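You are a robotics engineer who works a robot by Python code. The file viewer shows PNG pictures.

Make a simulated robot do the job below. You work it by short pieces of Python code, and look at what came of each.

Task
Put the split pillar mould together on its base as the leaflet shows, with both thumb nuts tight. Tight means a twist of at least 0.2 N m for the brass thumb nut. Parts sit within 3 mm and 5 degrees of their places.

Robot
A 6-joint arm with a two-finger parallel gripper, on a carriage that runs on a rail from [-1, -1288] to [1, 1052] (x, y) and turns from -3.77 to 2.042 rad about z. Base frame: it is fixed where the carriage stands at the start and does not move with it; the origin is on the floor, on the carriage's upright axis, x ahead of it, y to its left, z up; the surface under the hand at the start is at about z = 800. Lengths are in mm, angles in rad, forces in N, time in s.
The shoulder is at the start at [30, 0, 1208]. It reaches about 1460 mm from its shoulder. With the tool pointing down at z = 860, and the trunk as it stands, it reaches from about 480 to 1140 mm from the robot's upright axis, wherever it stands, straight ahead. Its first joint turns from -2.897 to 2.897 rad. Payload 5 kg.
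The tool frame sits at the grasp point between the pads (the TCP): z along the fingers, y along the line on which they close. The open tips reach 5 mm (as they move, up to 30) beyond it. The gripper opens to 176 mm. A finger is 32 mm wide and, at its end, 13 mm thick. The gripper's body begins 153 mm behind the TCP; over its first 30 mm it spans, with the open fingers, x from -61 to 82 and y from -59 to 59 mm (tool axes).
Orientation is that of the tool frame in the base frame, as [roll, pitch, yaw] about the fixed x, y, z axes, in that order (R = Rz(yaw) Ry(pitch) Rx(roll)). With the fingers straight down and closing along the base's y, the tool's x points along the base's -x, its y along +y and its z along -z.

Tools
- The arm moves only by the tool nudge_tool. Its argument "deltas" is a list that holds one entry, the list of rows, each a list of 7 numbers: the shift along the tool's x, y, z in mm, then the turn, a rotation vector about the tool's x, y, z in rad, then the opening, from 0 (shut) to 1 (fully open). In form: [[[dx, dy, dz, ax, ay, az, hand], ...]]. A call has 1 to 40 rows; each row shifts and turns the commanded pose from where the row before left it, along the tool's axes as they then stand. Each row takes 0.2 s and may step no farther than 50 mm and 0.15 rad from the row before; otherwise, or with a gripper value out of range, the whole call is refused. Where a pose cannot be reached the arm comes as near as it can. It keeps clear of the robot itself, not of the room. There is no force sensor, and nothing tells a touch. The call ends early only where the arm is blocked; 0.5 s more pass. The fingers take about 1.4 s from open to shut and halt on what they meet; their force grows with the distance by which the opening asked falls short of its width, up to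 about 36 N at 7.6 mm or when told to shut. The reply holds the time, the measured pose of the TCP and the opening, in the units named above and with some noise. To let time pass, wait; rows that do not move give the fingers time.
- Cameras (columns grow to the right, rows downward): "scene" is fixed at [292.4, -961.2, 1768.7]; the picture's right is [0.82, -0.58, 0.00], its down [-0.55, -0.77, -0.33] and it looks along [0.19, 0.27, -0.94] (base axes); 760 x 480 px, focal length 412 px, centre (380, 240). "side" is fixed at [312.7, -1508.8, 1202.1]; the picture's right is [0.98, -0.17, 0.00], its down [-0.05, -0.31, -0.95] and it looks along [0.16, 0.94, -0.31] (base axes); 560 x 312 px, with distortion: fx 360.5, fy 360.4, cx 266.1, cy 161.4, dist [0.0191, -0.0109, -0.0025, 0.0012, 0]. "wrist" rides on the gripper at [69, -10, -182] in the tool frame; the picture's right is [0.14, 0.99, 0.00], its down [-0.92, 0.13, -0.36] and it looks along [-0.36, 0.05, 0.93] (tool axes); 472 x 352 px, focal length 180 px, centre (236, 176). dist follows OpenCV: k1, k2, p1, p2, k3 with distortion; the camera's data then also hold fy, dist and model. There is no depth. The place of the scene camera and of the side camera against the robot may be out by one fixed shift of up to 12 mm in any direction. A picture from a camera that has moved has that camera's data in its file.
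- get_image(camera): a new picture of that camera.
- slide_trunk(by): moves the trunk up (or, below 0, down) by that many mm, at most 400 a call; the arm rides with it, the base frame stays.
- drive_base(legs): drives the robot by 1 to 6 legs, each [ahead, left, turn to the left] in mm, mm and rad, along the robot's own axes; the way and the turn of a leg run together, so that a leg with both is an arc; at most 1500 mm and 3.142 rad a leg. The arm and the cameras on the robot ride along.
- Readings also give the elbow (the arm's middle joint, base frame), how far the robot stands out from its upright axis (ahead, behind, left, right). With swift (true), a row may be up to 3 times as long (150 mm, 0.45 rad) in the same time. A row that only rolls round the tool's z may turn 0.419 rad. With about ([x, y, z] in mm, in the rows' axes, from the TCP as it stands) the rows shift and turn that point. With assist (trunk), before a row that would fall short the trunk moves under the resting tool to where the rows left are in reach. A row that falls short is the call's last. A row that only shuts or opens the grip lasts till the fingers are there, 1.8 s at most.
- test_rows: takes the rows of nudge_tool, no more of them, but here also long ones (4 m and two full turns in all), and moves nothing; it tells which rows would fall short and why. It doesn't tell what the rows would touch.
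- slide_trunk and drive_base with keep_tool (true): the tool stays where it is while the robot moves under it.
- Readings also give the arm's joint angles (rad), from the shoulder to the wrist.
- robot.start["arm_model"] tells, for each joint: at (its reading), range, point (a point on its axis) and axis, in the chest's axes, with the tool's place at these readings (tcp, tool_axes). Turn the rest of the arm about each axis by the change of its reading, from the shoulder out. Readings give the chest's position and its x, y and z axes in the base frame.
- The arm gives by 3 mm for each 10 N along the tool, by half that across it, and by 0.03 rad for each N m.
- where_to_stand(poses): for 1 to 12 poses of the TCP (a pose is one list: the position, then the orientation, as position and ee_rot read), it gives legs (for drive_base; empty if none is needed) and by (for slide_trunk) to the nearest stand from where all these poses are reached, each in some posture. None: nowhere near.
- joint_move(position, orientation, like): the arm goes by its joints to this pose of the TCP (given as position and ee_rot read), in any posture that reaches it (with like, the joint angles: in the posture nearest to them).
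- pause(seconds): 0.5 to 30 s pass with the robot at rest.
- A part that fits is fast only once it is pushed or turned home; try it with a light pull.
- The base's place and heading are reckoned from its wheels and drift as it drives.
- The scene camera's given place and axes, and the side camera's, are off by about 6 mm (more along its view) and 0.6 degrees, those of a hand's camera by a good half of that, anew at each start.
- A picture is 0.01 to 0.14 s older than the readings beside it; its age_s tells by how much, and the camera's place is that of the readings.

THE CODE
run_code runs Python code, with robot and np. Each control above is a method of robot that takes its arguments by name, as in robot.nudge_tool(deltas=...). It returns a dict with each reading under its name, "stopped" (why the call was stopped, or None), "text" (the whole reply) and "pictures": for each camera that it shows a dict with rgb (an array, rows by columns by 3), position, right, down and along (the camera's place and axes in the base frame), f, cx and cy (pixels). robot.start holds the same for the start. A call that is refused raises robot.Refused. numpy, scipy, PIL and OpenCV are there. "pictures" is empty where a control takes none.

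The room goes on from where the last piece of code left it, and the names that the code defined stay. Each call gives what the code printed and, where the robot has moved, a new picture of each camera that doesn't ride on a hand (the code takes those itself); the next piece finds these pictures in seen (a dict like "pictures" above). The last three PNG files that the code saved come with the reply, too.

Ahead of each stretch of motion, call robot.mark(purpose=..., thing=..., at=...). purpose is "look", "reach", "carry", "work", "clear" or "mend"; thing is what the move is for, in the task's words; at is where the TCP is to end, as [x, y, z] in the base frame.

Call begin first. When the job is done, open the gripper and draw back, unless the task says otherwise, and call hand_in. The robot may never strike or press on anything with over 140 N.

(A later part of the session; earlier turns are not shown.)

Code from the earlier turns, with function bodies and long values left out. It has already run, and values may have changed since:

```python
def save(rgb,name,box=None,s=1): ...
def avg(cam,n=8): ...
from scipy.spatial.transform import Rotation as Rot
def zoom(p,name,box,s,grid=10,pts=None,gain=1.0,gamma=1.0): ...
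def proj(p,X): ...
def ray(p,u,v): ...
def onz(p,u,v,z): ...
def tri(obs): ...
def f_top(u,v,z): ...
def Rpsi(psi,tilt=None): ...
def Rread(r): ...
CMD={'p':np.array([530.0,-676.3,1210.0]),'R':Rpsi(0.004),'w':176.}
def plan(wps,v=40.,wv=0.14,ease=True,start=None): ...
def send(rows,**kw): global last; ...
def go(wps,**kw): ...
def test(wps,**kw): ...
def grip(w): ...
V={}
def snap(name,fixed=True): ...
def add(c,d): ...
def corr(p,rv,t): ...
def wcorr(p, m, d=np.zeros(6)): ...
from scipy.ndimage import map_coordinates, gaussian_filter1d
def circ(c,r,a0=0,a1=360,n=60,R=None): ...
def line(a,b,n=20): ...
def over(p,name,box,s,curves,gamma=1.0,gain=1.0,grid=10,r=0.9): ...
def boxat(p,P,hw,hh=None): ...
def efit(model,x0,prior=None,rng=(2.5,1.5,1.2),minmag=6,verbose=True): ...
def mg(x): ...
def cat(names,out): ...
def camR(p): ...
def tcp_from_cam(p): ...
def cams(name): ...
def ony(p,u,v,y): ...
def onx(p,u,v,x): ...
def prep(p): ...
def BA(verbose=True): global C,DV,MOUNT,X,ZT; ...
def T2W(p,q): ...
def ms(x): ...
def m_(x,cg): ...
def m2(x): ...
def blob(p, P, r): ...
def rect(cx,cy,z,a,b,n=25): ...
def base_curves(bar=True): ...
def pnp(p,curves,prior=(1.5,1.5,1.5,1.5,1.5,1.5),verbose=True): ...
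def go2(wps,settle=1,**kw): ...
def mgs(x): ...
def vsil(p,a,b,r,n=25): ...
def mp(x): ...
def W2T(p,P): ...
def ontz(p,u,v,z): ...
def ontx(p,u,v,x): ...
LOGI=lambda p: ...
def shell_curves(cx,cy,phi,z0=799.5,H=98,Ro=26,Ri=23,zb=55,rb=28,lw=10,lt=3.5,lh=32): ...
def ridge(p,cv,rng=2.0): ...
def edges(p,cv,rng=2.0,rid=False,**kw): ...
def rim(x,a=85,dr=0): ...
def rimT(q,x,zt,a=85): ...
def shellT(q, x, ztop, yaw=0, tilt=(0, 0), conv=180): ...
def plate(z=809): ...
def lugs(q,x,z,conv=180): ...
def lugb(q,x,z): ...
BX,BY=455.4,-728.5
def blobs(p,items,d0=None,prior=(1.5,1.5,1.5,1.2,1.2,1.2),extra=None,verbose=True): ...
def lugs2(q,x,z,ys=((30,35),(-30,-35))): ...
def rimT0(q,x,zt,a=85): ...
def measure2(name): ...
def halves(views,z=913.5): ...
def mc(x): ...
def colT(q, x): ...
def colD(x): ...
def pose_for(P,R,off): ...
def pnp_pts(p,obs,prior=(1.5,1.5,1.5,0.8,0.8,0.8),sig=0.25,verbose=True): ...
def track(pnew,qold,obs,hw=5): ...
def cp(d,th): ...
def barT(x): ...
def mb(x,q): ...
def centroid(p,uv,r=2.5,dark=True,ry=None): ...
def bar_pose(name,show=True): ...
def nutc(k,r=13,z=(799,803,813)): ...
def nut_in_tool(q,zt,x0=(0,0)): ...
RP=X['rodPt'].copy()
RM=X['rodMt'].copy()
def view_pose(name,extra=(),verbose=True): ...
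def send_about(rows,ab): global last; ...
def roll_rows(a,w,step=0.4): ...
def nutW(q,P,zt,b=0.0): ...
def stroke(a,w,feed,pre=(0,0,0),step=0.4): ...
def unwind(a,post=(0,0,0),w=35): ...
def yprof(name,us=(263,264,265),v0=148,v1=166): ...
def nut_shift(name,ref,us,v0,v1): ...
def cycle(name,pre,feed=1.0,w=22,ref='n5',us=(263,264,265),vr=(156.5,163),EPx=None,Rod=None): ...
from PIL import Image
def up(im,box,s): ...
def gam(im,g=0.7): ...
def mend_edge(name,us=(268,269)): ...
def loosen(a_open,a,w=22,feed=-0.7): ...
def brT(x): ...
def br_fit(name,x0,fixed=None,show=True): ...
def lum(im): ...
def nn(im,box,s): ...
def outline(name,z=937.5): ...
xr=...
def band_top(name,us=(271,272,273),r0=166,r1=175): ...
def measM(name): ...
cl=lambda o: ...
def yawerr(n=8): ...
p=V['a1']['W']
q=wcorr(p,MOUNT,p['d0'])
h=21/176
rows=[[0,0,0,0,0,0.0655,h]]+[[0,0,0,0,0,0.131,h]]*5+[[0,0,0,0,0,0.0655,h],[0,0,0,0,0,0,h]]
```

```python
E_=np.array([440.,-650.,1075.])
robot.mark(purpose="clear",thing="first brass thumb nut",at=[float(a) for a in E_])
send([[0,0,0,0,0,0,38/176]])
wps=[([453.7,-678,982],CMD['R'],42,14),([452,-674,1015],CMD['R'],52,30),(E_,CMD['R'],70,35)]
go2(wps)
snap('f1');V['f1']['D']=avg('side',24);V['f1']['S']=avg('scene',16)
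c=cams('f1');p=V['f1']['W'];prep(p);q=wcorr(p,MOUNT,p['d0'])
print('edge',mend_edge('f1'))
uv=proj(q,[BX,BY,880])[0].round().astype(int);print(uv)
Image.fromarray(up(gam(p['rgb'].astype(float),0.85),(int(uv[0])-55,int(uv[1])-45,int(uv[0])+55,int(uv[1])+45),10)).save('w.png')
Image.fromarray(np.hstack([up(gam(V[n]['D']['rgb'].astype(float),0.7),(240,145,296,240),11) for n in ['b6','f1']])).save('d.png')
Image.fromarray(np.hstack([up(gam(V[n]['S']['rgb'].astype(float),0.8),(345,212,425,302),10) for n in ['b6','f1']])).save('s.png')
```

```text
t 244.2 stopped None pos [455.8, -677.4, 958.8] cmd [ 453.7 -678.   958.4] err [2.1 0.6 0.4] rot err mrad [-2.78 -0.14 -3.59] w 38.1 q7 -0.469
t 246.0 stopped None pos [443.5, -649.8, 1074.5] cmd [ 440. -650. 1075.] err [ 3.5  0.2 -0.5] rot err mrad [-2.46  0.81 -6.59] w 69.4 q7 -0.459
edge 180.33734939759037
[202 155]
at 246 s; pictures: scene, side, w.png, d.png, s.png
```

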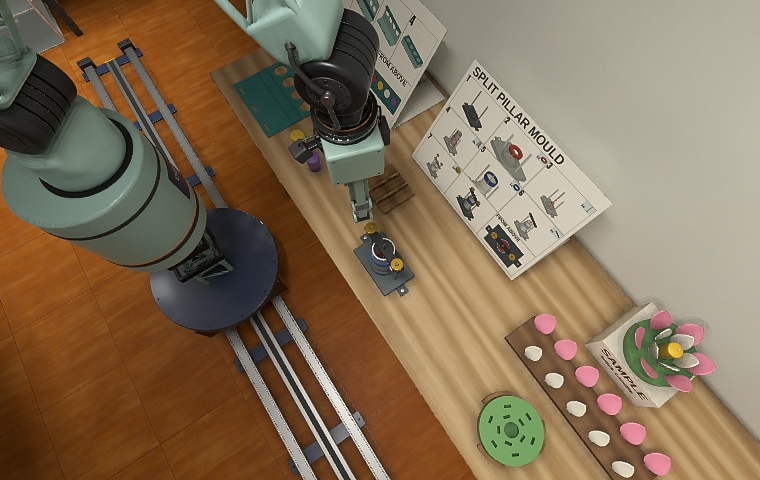

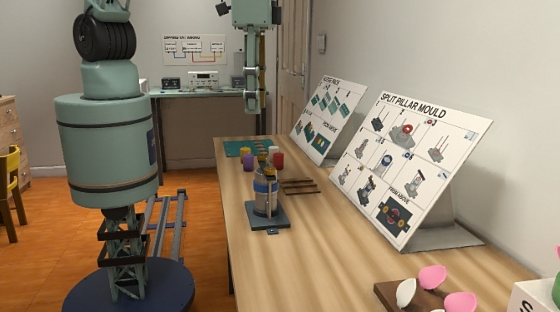

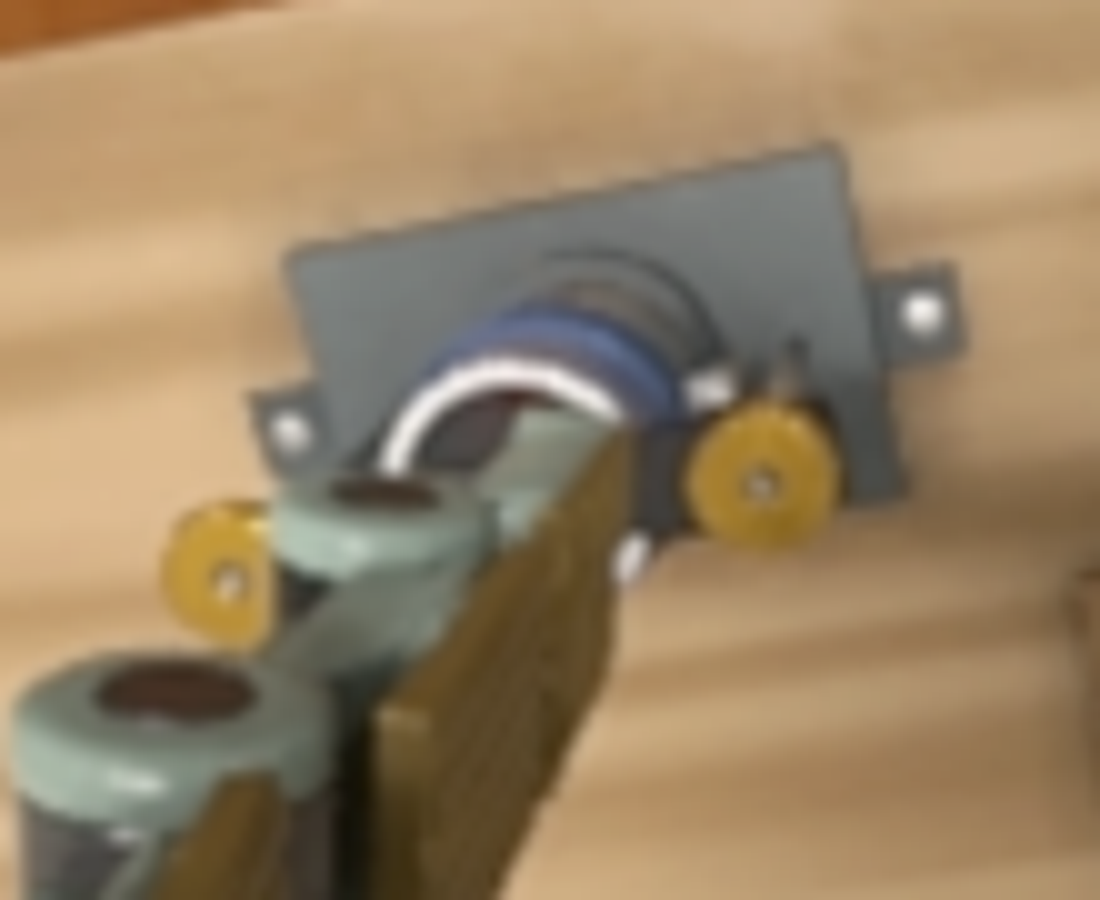

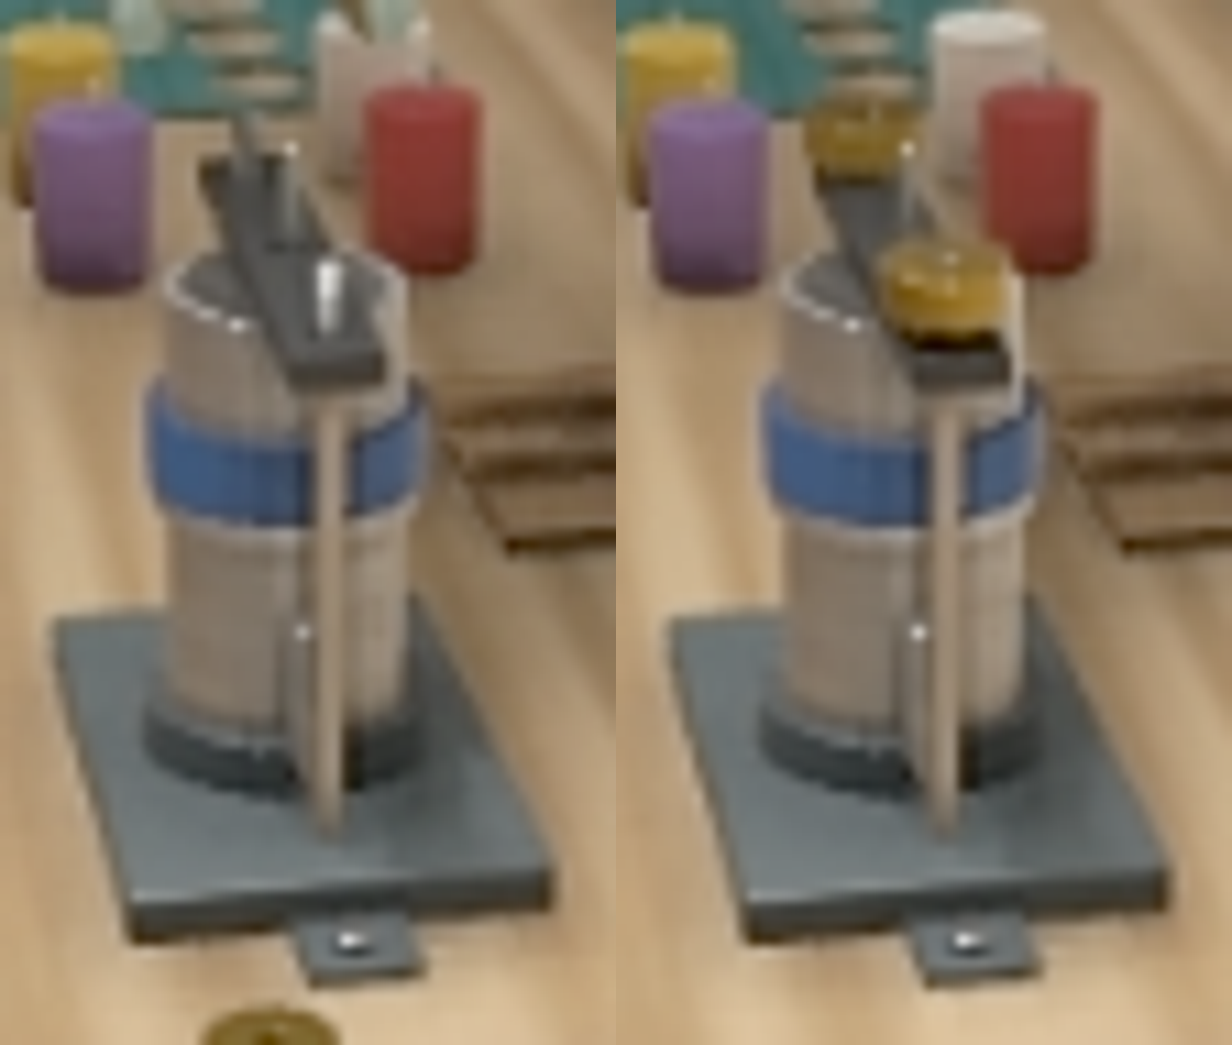

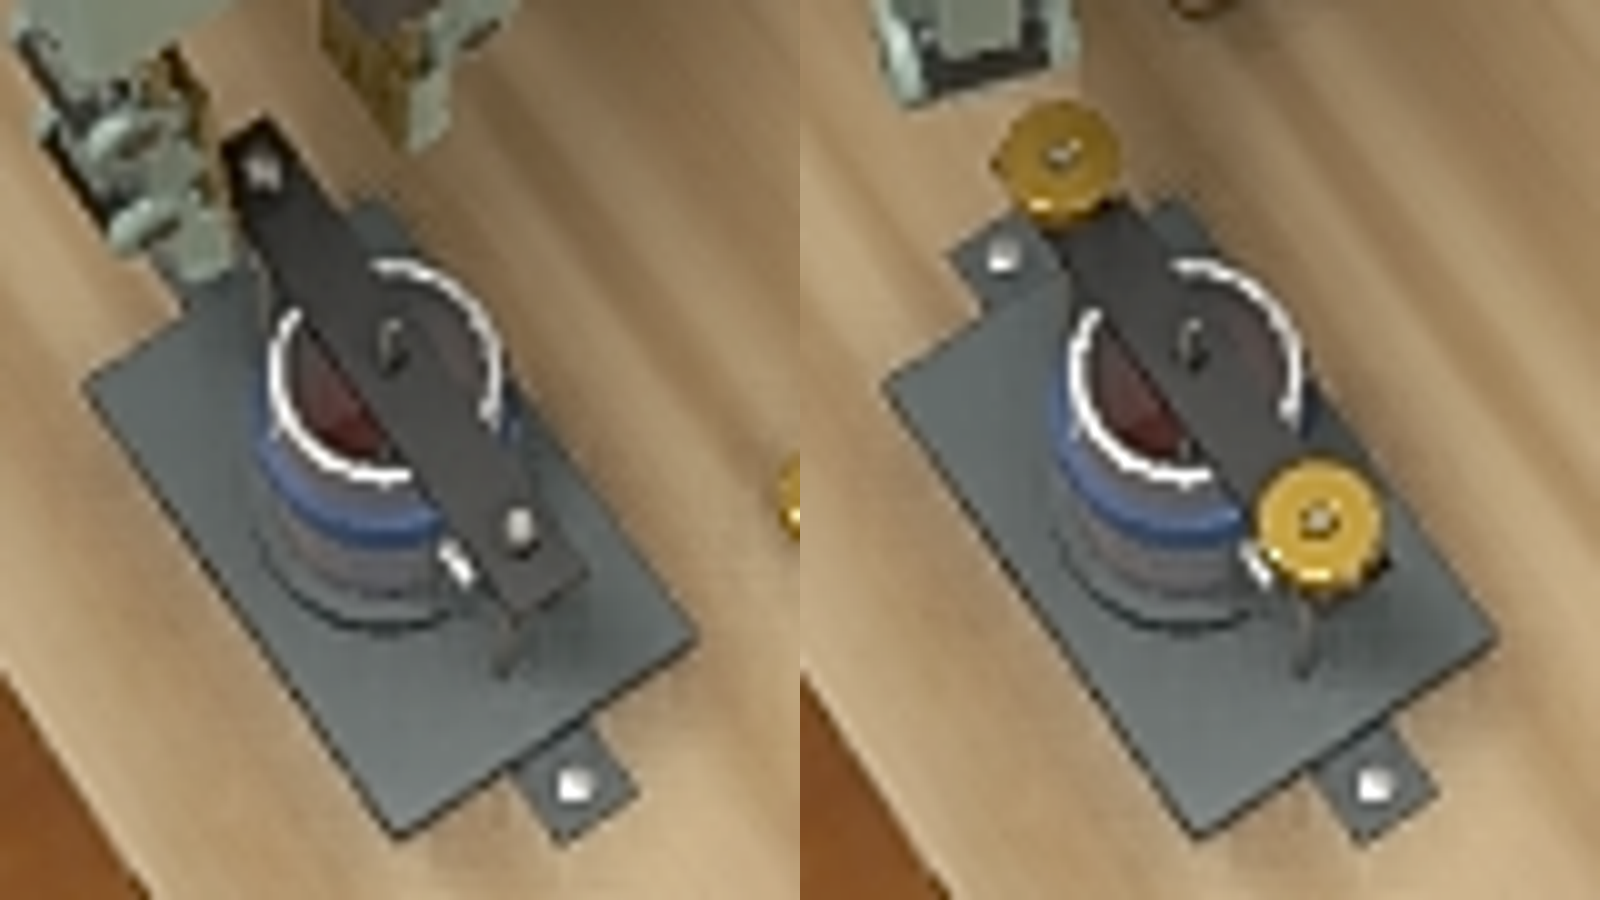

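```python
def phase(name,Rod,arcs,z=937.3,show=None):
    p=V[name]['W'];prep(p);q=wcorr(p,MOUNT,p['d0']);g=p['rgb'].astype(float)@[0.3,0.59,0.11]
    yaw=np.arctan2(q['R'][1,0],q['R'][0,0])   # direction of tool x
    ang=np.concatenate([yaw+np.radians(np.arange(a,b,1.5)) for a,b in arcs]);rs=np.arange(10.5,16,0.05)
    cen=np.array(Rod[:2],float)
    for it in range(4):
        R_=[];M=[]
        for a in ang:
            u=proj(q,np.c_[cen[0]+rs*np.cos(a),cen[1]+rs*np.sin(a),0*rs+z])
            pr=map_coordinates(g,[u[:,1]-0.5,u[:,0]-0.5],order=3);d=np.abs(np.gradient(pr));k=np.argmax(d)
            w=np.clip(d-0.5*d[k],0,None)*(np.abs(rs-rs[k])<1.2);R_.append((w*rs).sum()/w.sum());M.append(d[k]*20)
        R_=np.array(R_);M=np.array(M);ok=M>8
        A=np.c_[np.cos(ang),np.sin(ang)][ok];s=np.linalg.lstsq(A,R_[ok]-13.1,rcond=None)[0];cen+=np.clip(s,-1,1)
    t=(ang-ang.mean())[ok]
    A=np.c_[np.cos(12*ang[ok]),np.sin(12*ang[ok]),np.vander(t,5)];s=np.linalg.lstsq(A,R_[ok],rcond=None)[0]
    ph=np.degrees(np.arctan2(s[1],s[0]))/12%30
    print(name,'amp',round(np.hypot(*s[:2]),2),'corner at (world, mod 30)',round(ph,1),'relative to hand',round((ph-np.degrees(yaw))%30,1),'rms',round(np.std(R_[ok]-A@s),2),'w',p['w'])
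for n in ['n13','a1','a2','a3','a4']: phase(n,RP,[(120,240)])
for n in ['m9','m10','m11']: phase(n,RM,[(120,240)])
phase('a1',RM,[(100,260)])
```

```text
n13 amp 0.12 corner at (world, mod 30) 8.0 relative to hand 22.3 rms 0.06 w 37.7
a1 amp 0.17 corner at (world, mod 30) 7.5 relative to hand 29.6 rms 0.12 w 36.1
a2 amp 0.14 corner at (world, mod 30) 6.2 relative to hand 28.2 rms 0.27 w 26.1
a3 amp 0.35 corner at (world, mod 30) 10.8 relative to hand 13.9 rms 0.35 w 25.2
a4 amp 0.11 corner at (world, mod 30) 2.4 relative to hand 20.6 rms 0.44 w 26.7
m9 amp 0.3 corner at (world, mod 30) 24.5 relative to hand 2.6 rms 0.42 w 34.5
m10 amp 0.11 corner at (world, mod 30) 25.7 relative to hand 16.6 rms 0.67 w 25.2
m11 amp 0.14 corner at (world, mod 30) 28.8 relative to hand 1.5 rms 0.56 w 26.8
a1 amp 0.19 corner at (world, mod 30) 0.1 relative to hand 22.2 rms 0.08 w 36.1
at 246 s; pictures: none, as the robot has not moved
```

```python
psi_now=np.arctan2(CMD['R'][1,0],CMD['R'][0,0])-np.pi;psi_now=(psi_now+np.pi)%(2*np.pi)-np.pi;print(psi_now)
Ra=Rpsi(-0.16)
A_=np.array([453.5,-678.2,958.4])
robot.mark(purpose="reach",thing="first brass thumb nut",at=[455.4,-678.6,958.0])
go2([([452,-675,1015],Ra,46,35),([453.5,-678.2,982],Ra,38,28),(A_,Ra,36,12)])
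snap('a5',fixed=False);phase('a5',RP,[(120,240)])
p=V['a5']['W'];q=wcorr(p,MOUNT,p['d0']);print(W2T(q,RP))
Image.fromarray(up(gam(p['rgb'].astype(float),0.7),(210,140,266,196),16)).save('w.png')
```

```text
-0.3160000000000025
t 247.7 stopped None pos [453.6, -678.1, 957.2] cmd [ 453.5 -678.2  958.4] err [ 0.1  0.1 -1.2] rot err mrad [ 3.22 -2.56 -6.59] w 35.9 q7 -0.649
a5 amp 0.18 corner at (world, mod 30) 19.7 relative to hand 29.3 rms 0.12 w 35.9
[[-1.36 -0.62 19.  ]]
at 248 s; pictures: scene, side, w.png
```

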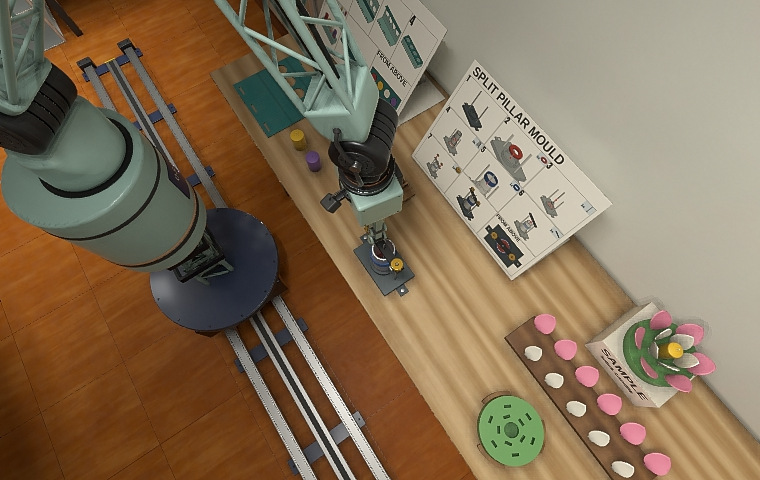

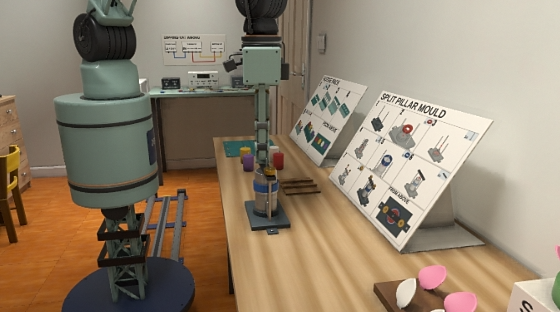

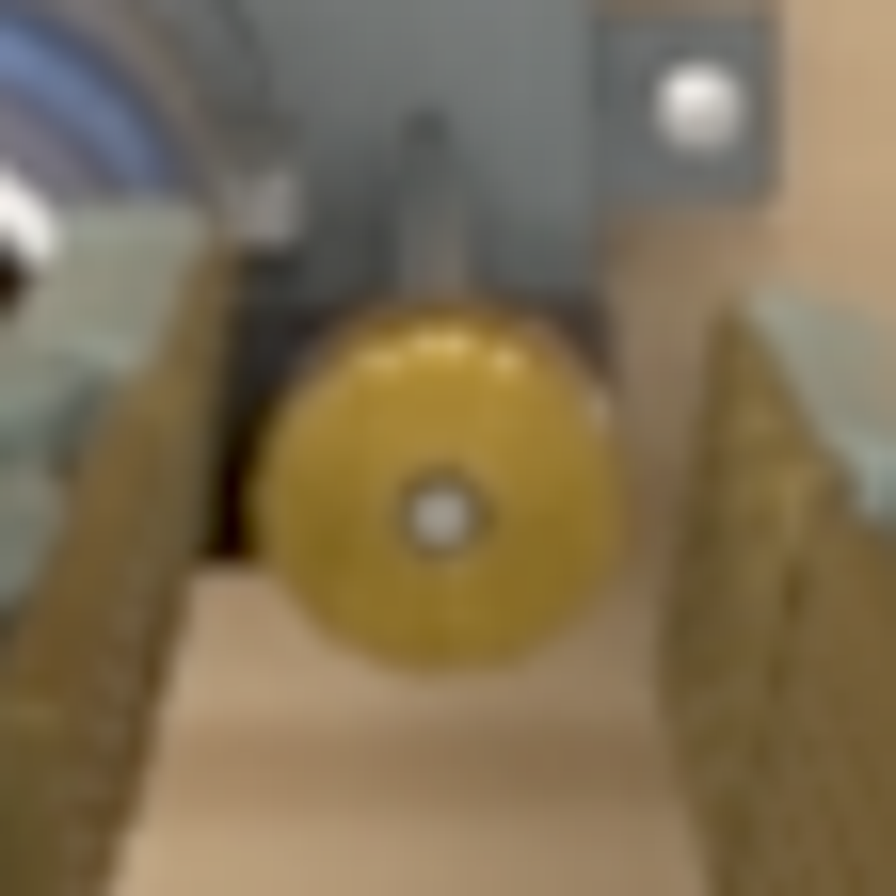

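```python
robot.mark(purpose="work",thing="first brass thumb nut",at=[455.4,-678.6,958.0])
h=16/176
send([[-0.6,-0.3,-0.3,0,0,0,29/176],[0,0,0,0,0,0,h]])
def lag(): return Rot.from_matrix(Rread(last)@CMD['R'].T).as_rotvec()[2]*1000
l0=lag()
for a_ in (0.025,0.04):
    send([[0,0,0,0,0,a_,h],[0,0,0,0,0,0,h]]);print('   extra lag mrad',lag()-l0)
    if lag()-l0>15: break
```

```text
t 248.9 stopped None pos [454.8, -678.8, 955.7] cmd [ 454.04 -678.59  958.7 ] err [ 0.76 -0.21 -3.  ] rot err mrad [ 3.22 -2.56 -6.59] w 26.7 q7 -0.651
t 250.0 stopped None pos [454.9, -678.8, 955.6] cmd [ 454.04 -678.59  958.7 ] err [ 0.86 -0.21 -3.1 ] rot err mrad [1.93 1.67 1.41] w 26.7 q7 -0.621
   extra lag mrad 7.994804637628129
t 250.5 stopped None pos [454.9, -678.9, 955.6] cmd [ 454.04 -678.59  958.7 ] err [ 0.86 -0.31 -3.1 ] rot err mrad [2.   1.6  2.41] w 26.7 q7 -0.581
   extra lag mrad 8.994804092915924
at 251 s; pictures: scene, side
```

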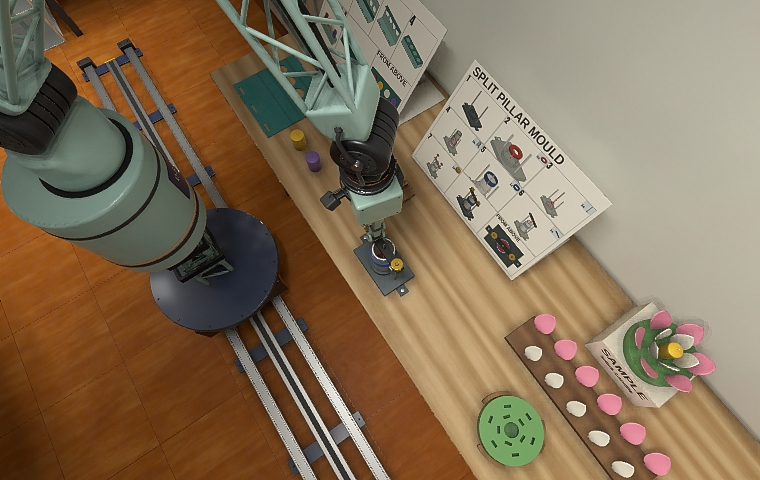

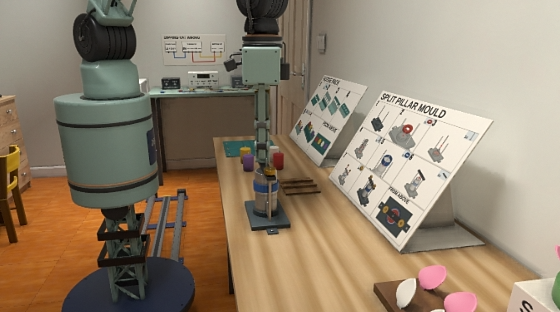

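```python
snap('a6',fixed=False);phase('a6',RP,[(135,225)])
send([[0,0,0,0,0,0.05,h]]+[[0,0,0,0,0,0.07,h]]*3+[[0,0,0,0,0,0.04,h],[0,0,0,0,0,0,h]]);print('   extra lag mrad',lag()-l0, last['joint angles'])
snap('a7',fixed=False);phase('a7',RP,[(135,225)])
Image.fromarray(np.hstack([up(gam(V[n]['W']['rgb'].astype(float),0.7),(220,150,256,190),16) for n in ['a5','a6','a7']])).save('w.png')
```

```text
a6 amp 0.18 corner at (world, mod 30) 20.5 relative to hand 3.2 rms 0.09 w 26.7
t 251.8 stopped None pos [455.2, -679.2, 955.4] cmd [ 454.04 -678.59  958.7 ] err [ 1.16 -0.61 -3.3 ] rot err mrad [-0.87  1.67 -5.59] w 24.9 q7 -0.269
   extra lag mrad 0.9971960328353635 [0.806, 0.609, 0.0, 2.178, -0.003, 0.356, -0.269]
a7 amp 0.31 corner at (world, mod 30) 20.0 relative to hand 20.3 rms 0.35 w 24.9
at 252 s; pictures: scene, side, w.png
```

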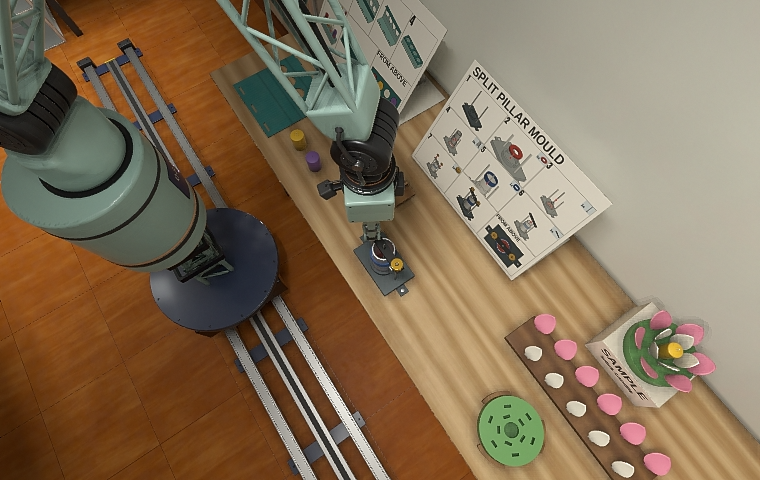

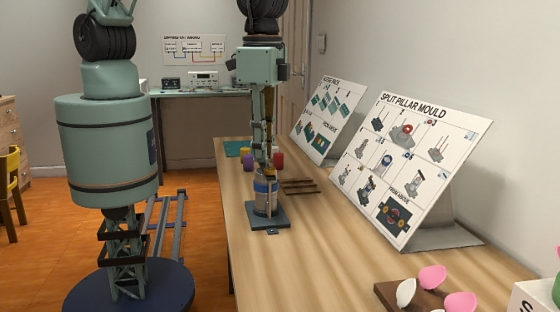

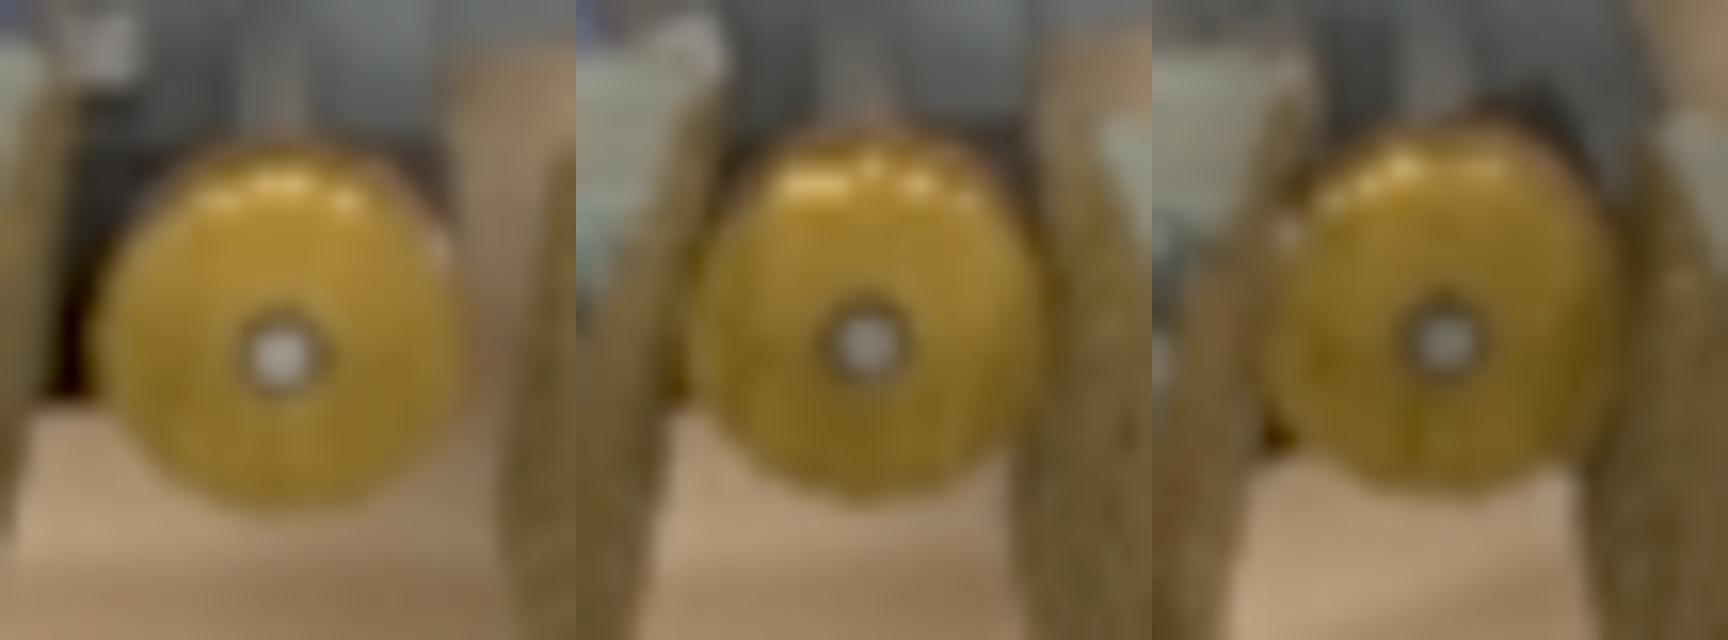

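```python
for a_ in (0.04,0.04,0.05):
    send([[0,0,0,0,0,a_,h],[0,0,0,0,0,0,h]]);print('   extra lag mrad',lag()-l0)
    if lag()-l0>16: break
snap('a8',fixed=False);phase('a8',RP,[(135,225)])
Image.fromarray(np.hstack([up(gam(V[n]['W']['rgb'].astype(float),0.7),(220,150,256,190),16) for n in ['a6','a7','a8']])).save('w.png')
```

```text
t 252.5 stopped None pos [455.2, -679.2, 955.4] cmd [ 454.04 -678.59  958.7 ] err [ 1.16 -0.61 -3.3 ] rot err mrad [-1.97  3.61  1.41] w 24.9 q7 -0.232
   extra lag mrad 7.999988728554434
t 252.9 stopped None pos [455.2, -679.3, 955.4] cmd [ 454.04 -678.59  958.7 ] err [ 1.16 -0.71 -3.3 ] rot err mrad [3.32 3.78 5.41] w 24.7 q7 -0.194
   extra lag mrad 11.994905000249426
t 253.4 stopped None pos [455.2, -679.3, 955.4] cmd [ 454.04 -678.59  958.7 ] err [ 1.16 -0.71 -3.3 ] rot err mrad [0.97 5.55 6.41] w 24.7 q7 -0.148
   extra lag mrad 13.002862754046545
a8 amp 0.37 corner at (world, mod 30) 21.9 relative to hand 29.0 rms 0.4 w 24.7
at 253 s; pictures: scene, side, w.png
```

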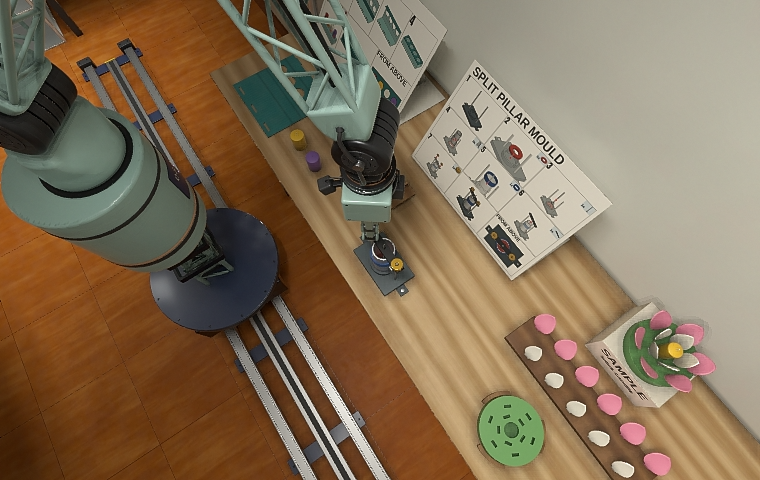

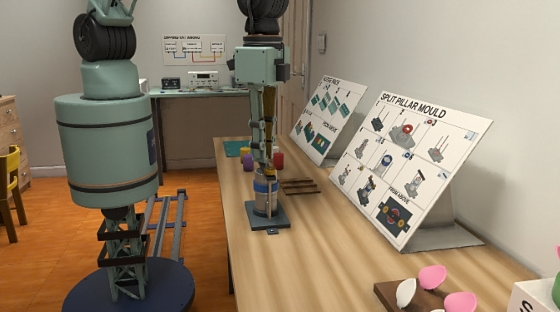

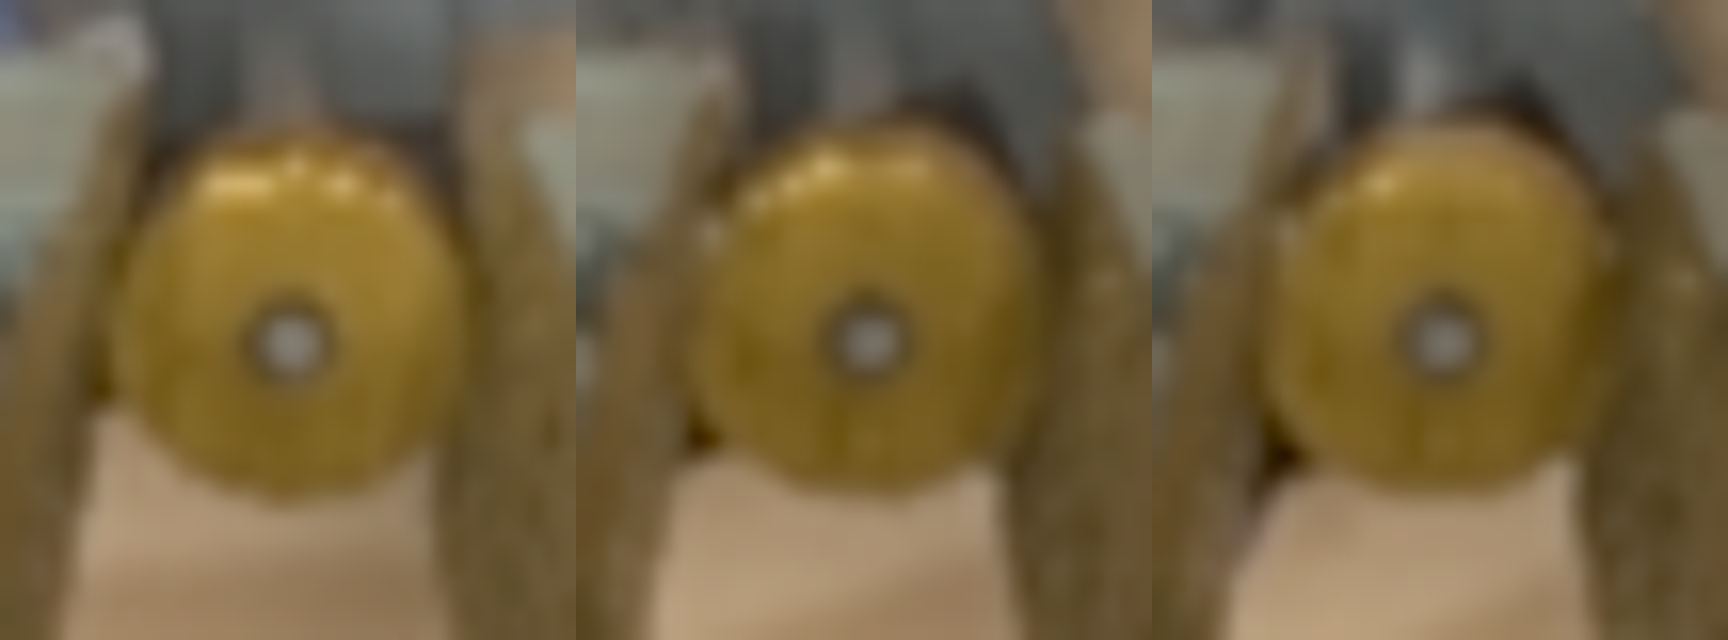

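```python
for a_ in (0.08,0.08):
    send([[0,0,0,0,0,a_/2,h],[0,0,0,0,0,a_/2,h],[0,0,0,0,0,0,h]]);print('   extra lag mrad',lag()-l0)
    if lag()-l0>16 or last['width']>25.4: break
snap('a9');V['a9']['D']=avg('side',12);print(mend_edge('a9'))
Image.fromarray(np.hstack([up(gam(V[n]['W']['rgb'].astype(float),0.7),(220,150,256,190),16) for n in ['a7','a8','a9']])).save('w.png')
```

```text
t 254.1 stopped None pos [455.0, -679.2, 955.4] cmd [ 454.04 -678.59  958.7 ] err [ 0.96 -0.61 -3.3 ] rot err mrad [-4.53 -2.65  4.4 ] w 25.2 q7 -0.07
   extra lag mrad 10.992406310246913
t 254.8 stopped None pos [455.4, -678.9, 955.9] cmd [ 454.04 -678.59  958.7 ] err [ 1.36 -0.31 -2.8 ] rot err mrad [-2.47  2.61  5.41] w 25.2 q7 0.016
   extra lag mrad 11.996392241685161
180.3272727272727
at 255 s; pictures: scene, side, w.png
```

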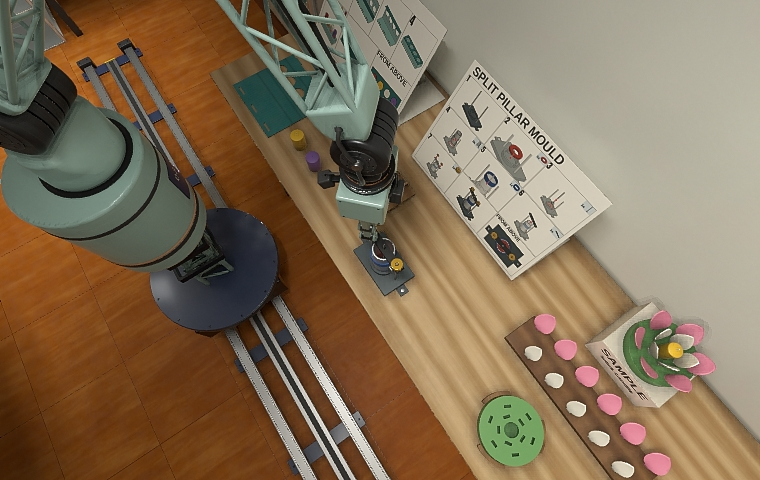

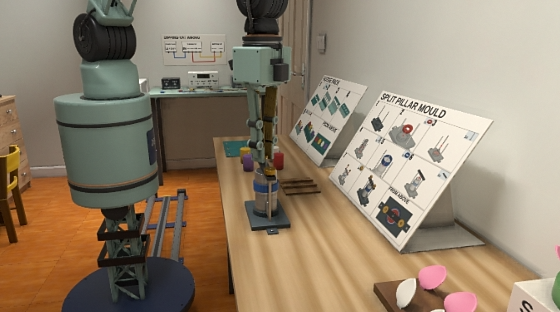

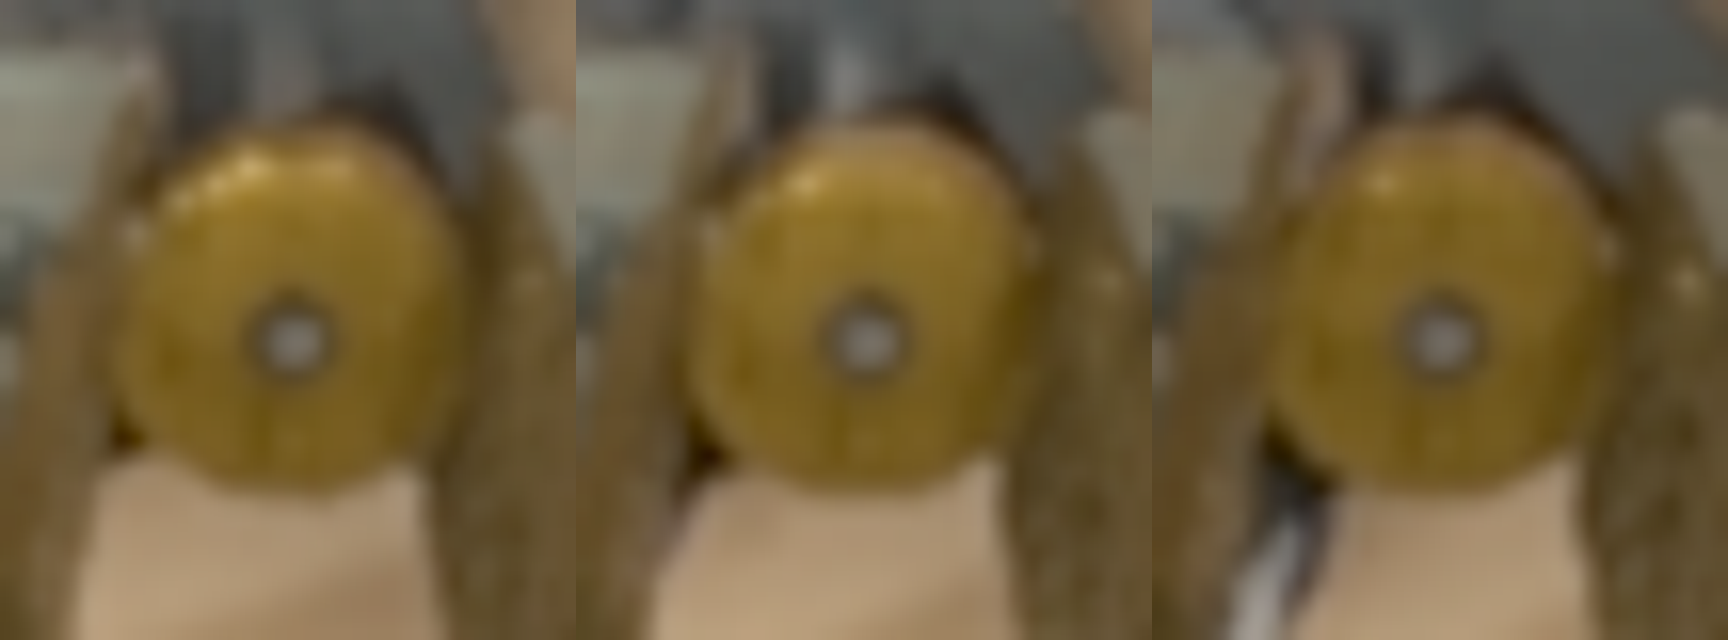

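```python
robot.mark(purpose="reach",thing="second brass thumb nut",at=[455.3,-778.2,958.0])
send([[0,0,0,0,0,0,36/176]])
Rb_=Rpsi(-0.93);B_=np.array([453.8,-778.0,958.9]);a_=CMD['p'].copy()
go2([(a_+[0,0,22],CMD['R'],36,14),(a_+[0,-10,32],CMD['R'],36,20),(B_+[0,10,32],Rb_,36,30),(B_+[0,0,22],Rb_,36,16),(B_,Rb_,36,11)])
snap('m12');V['m12']['D']=avg('side',12);phase('m12',RM,[(120,240)])
p=V['m12']['W'];q=wcorr(p,MOUNT,p['d0']);o=W2T(q,RM)[0];print(o)
Image.fromarray(up(gam(p['rgb'].astype(float),0.7),(210,140,266,196),16)).save('w.png')
```

```text
t 256.3 stopped None pos [455.3, -678.2, 957.6] cmd [ 454.04 -678.59  958.7 ] err [ 1.26  0.39 -1.1 ] rot err mrad [-2.46  2.62 -5.59] w 36.0 q7 0.024
t 258.5 stopped None pos [454.0, -777.9, 958.2] cmd [ 453.8 -778.   958.9] err [ 0.2  0.1 -0.7] rot err mrad [ 0.15 -1.87 -3.59] w 36.0 q7 0.024
m12 amp 0.15 corner at (world, mod 30) 28.1 relative to hand 21.6 rms 0.06 w 36.0
[-0.94  0.72 20.47]
at 259 s; pictures: scene, side, w.png
```

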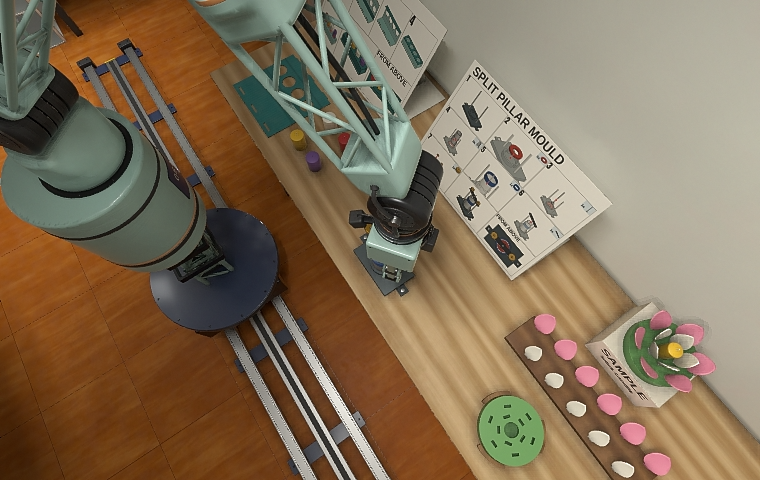

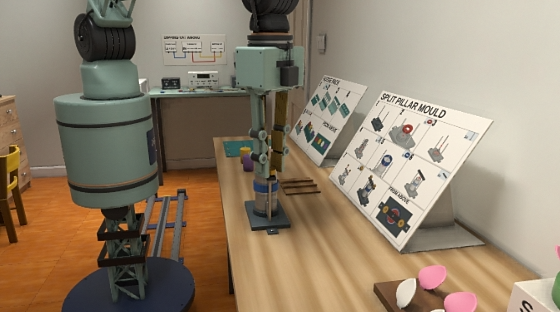

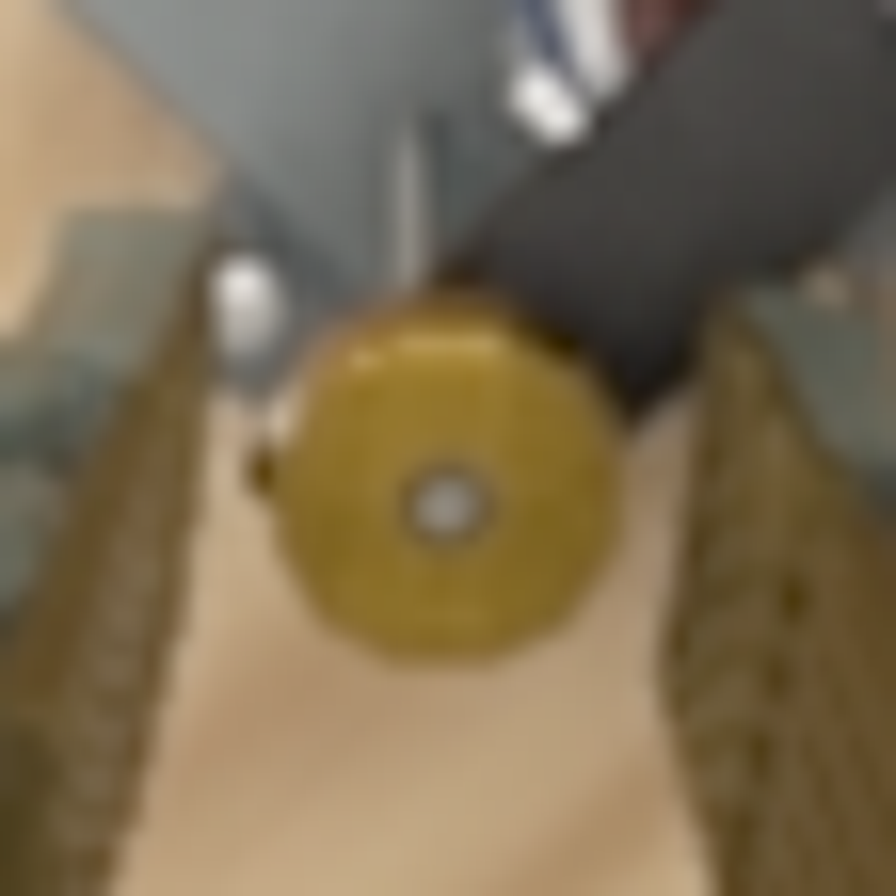

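```python
robot.mark(purpose="work",thing="second brass thumb nut",at=[455.3,-778.2,958.0])
h=16/176
send([[-0.3,0.3,0,0,0,0,29/176],[0,0,0,0,0,0,h]])
w0=last['width'];l0=-5.6
for a_ in (0.12,0.09,0.08):
    send([[0,0,0,0,0,a_/2,h],[0,0,0,0,0,a_/2,h],[0,0,0,0,0,0,h]]);print('   extra lag mrad',lag()-l0)
    if lag()-l0>13 or (last['width']>25.3 and last['width']>w0+0.3): break
snap('m13');V['m13']['D']=avg('side',12);print(mend_edge('m13'))
Image.fromarray(np.hstack([up(gam(V[n]['W']['rgb'].astype(float),0.7),(220,150,256,190),16) for n in ['m12','m13']])).save('w.png')
```

```text
t 259.5 stopped None pos [453.9, -778.2, 957.9] cmd [ 454.22 -778.06  958.9 ] err [-0.32 -0.14 -1.  ] rot err mrad [ 0.15 -1.87 -3.59] w 25.0 q7 0.026
t 260.4 stopped None pos [454.1, -778.3, 957.9] cmd [ 454.22 -778.06  958.9 ] err [-0.12 -0.24 -1.  ] rot err mrad [ 0.2  -0.35 10.41] w 26.0 q7 0.138
   extra lag mrad 16.00734626629616
180.41860465116278
at 260 s; pictures: scene, side, w.png
```

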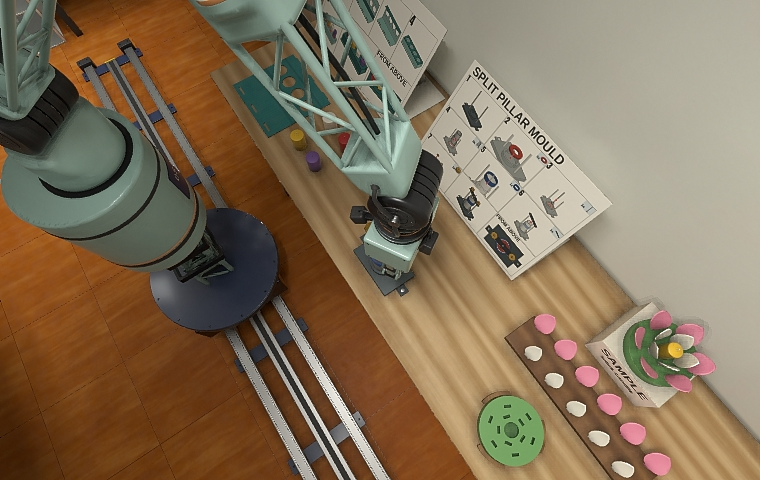

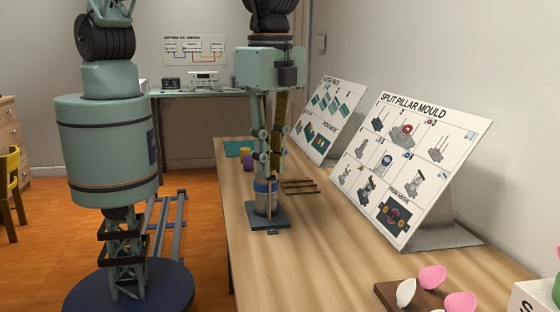

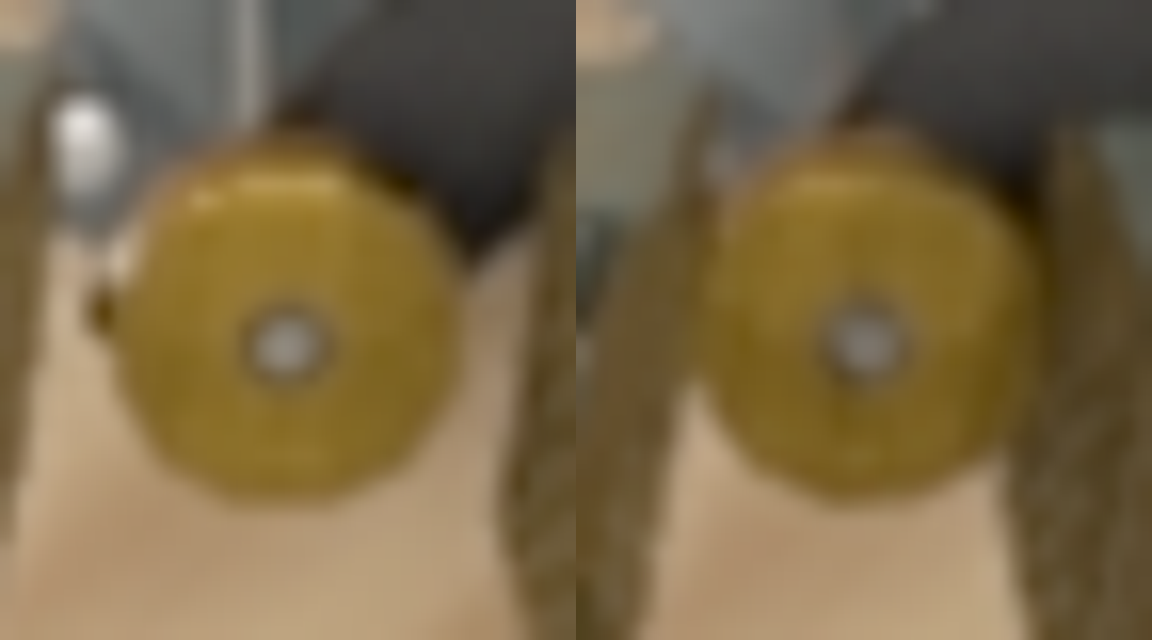

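```python
E_=np.array([440.,-740.,1075.])
robot.mark(purpose="clear",thing="second brass thumb nut",at=[float(a) for a in E_])
send([[0,0,0,0,0,0,38/176]])
a_=CMD['p'].copy()
go2([(a_+[0,0,24],CMD['R'],42,14),(a_+[-2,5,58],CMD['R'],55,30),(E_,CMD['R'],80,35)])
snap('f2');V['f2']['D']=avg('side',24);V['f2']['S']=avg('scene',16)
p=V['f2']['W'];prep(p);q=wcorr(p,MOUNT,p['d0'])
print('edge',mend_edge('f2'),'level was',mend_edge('n5'))
uv=proj(q,[BX,BY,880])[0].round().astype(int)
Image.fromarray(up(gam(p['rgb'].astype(float),0.85),(int(uv[0])-55,int(uv[1])-45,int(uv[0])+55,int(uv[1])+45),9)).save('w.png')
Image.fromarray(np.hstack([up(gam(V[n]['D']['rgb'].astype(float),0.7),(240,145,296,240),10) for n in ['f1','f2']])).save('d.png')
s0=robot.start['pictures']['side']['rgb'].astype(float)
Image.fromarray(np.hstack([up(s0,(190,90,560,312),2),up(V['f2']['D']['rgb'],(190,90,560,312),2)])).save('s.png')
```

```text
t 261.0 stopped None pos [454.1, -778.3, 957.9] cmd [ 454.22 -778.06  958.9 ] err [-0.12 -0.24 -1.  ] rot err mrad [ 1.16 -0.02 -1.59] w 37.9 q7 0.15
t 262.7 stopped None pos [441.2, -739.5, 1074.1] cmd [ 440. -740. 1075.] err [ 1.2  0.5 -0.9] rot err mrad [-4.26 -0.59 -6.6 ] w 79.6 q7 0.175
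edge 180.37820512820514 level was 180.25342465753425
at 263 s; pictures: scene, side, w.png, d.png, s.png
```

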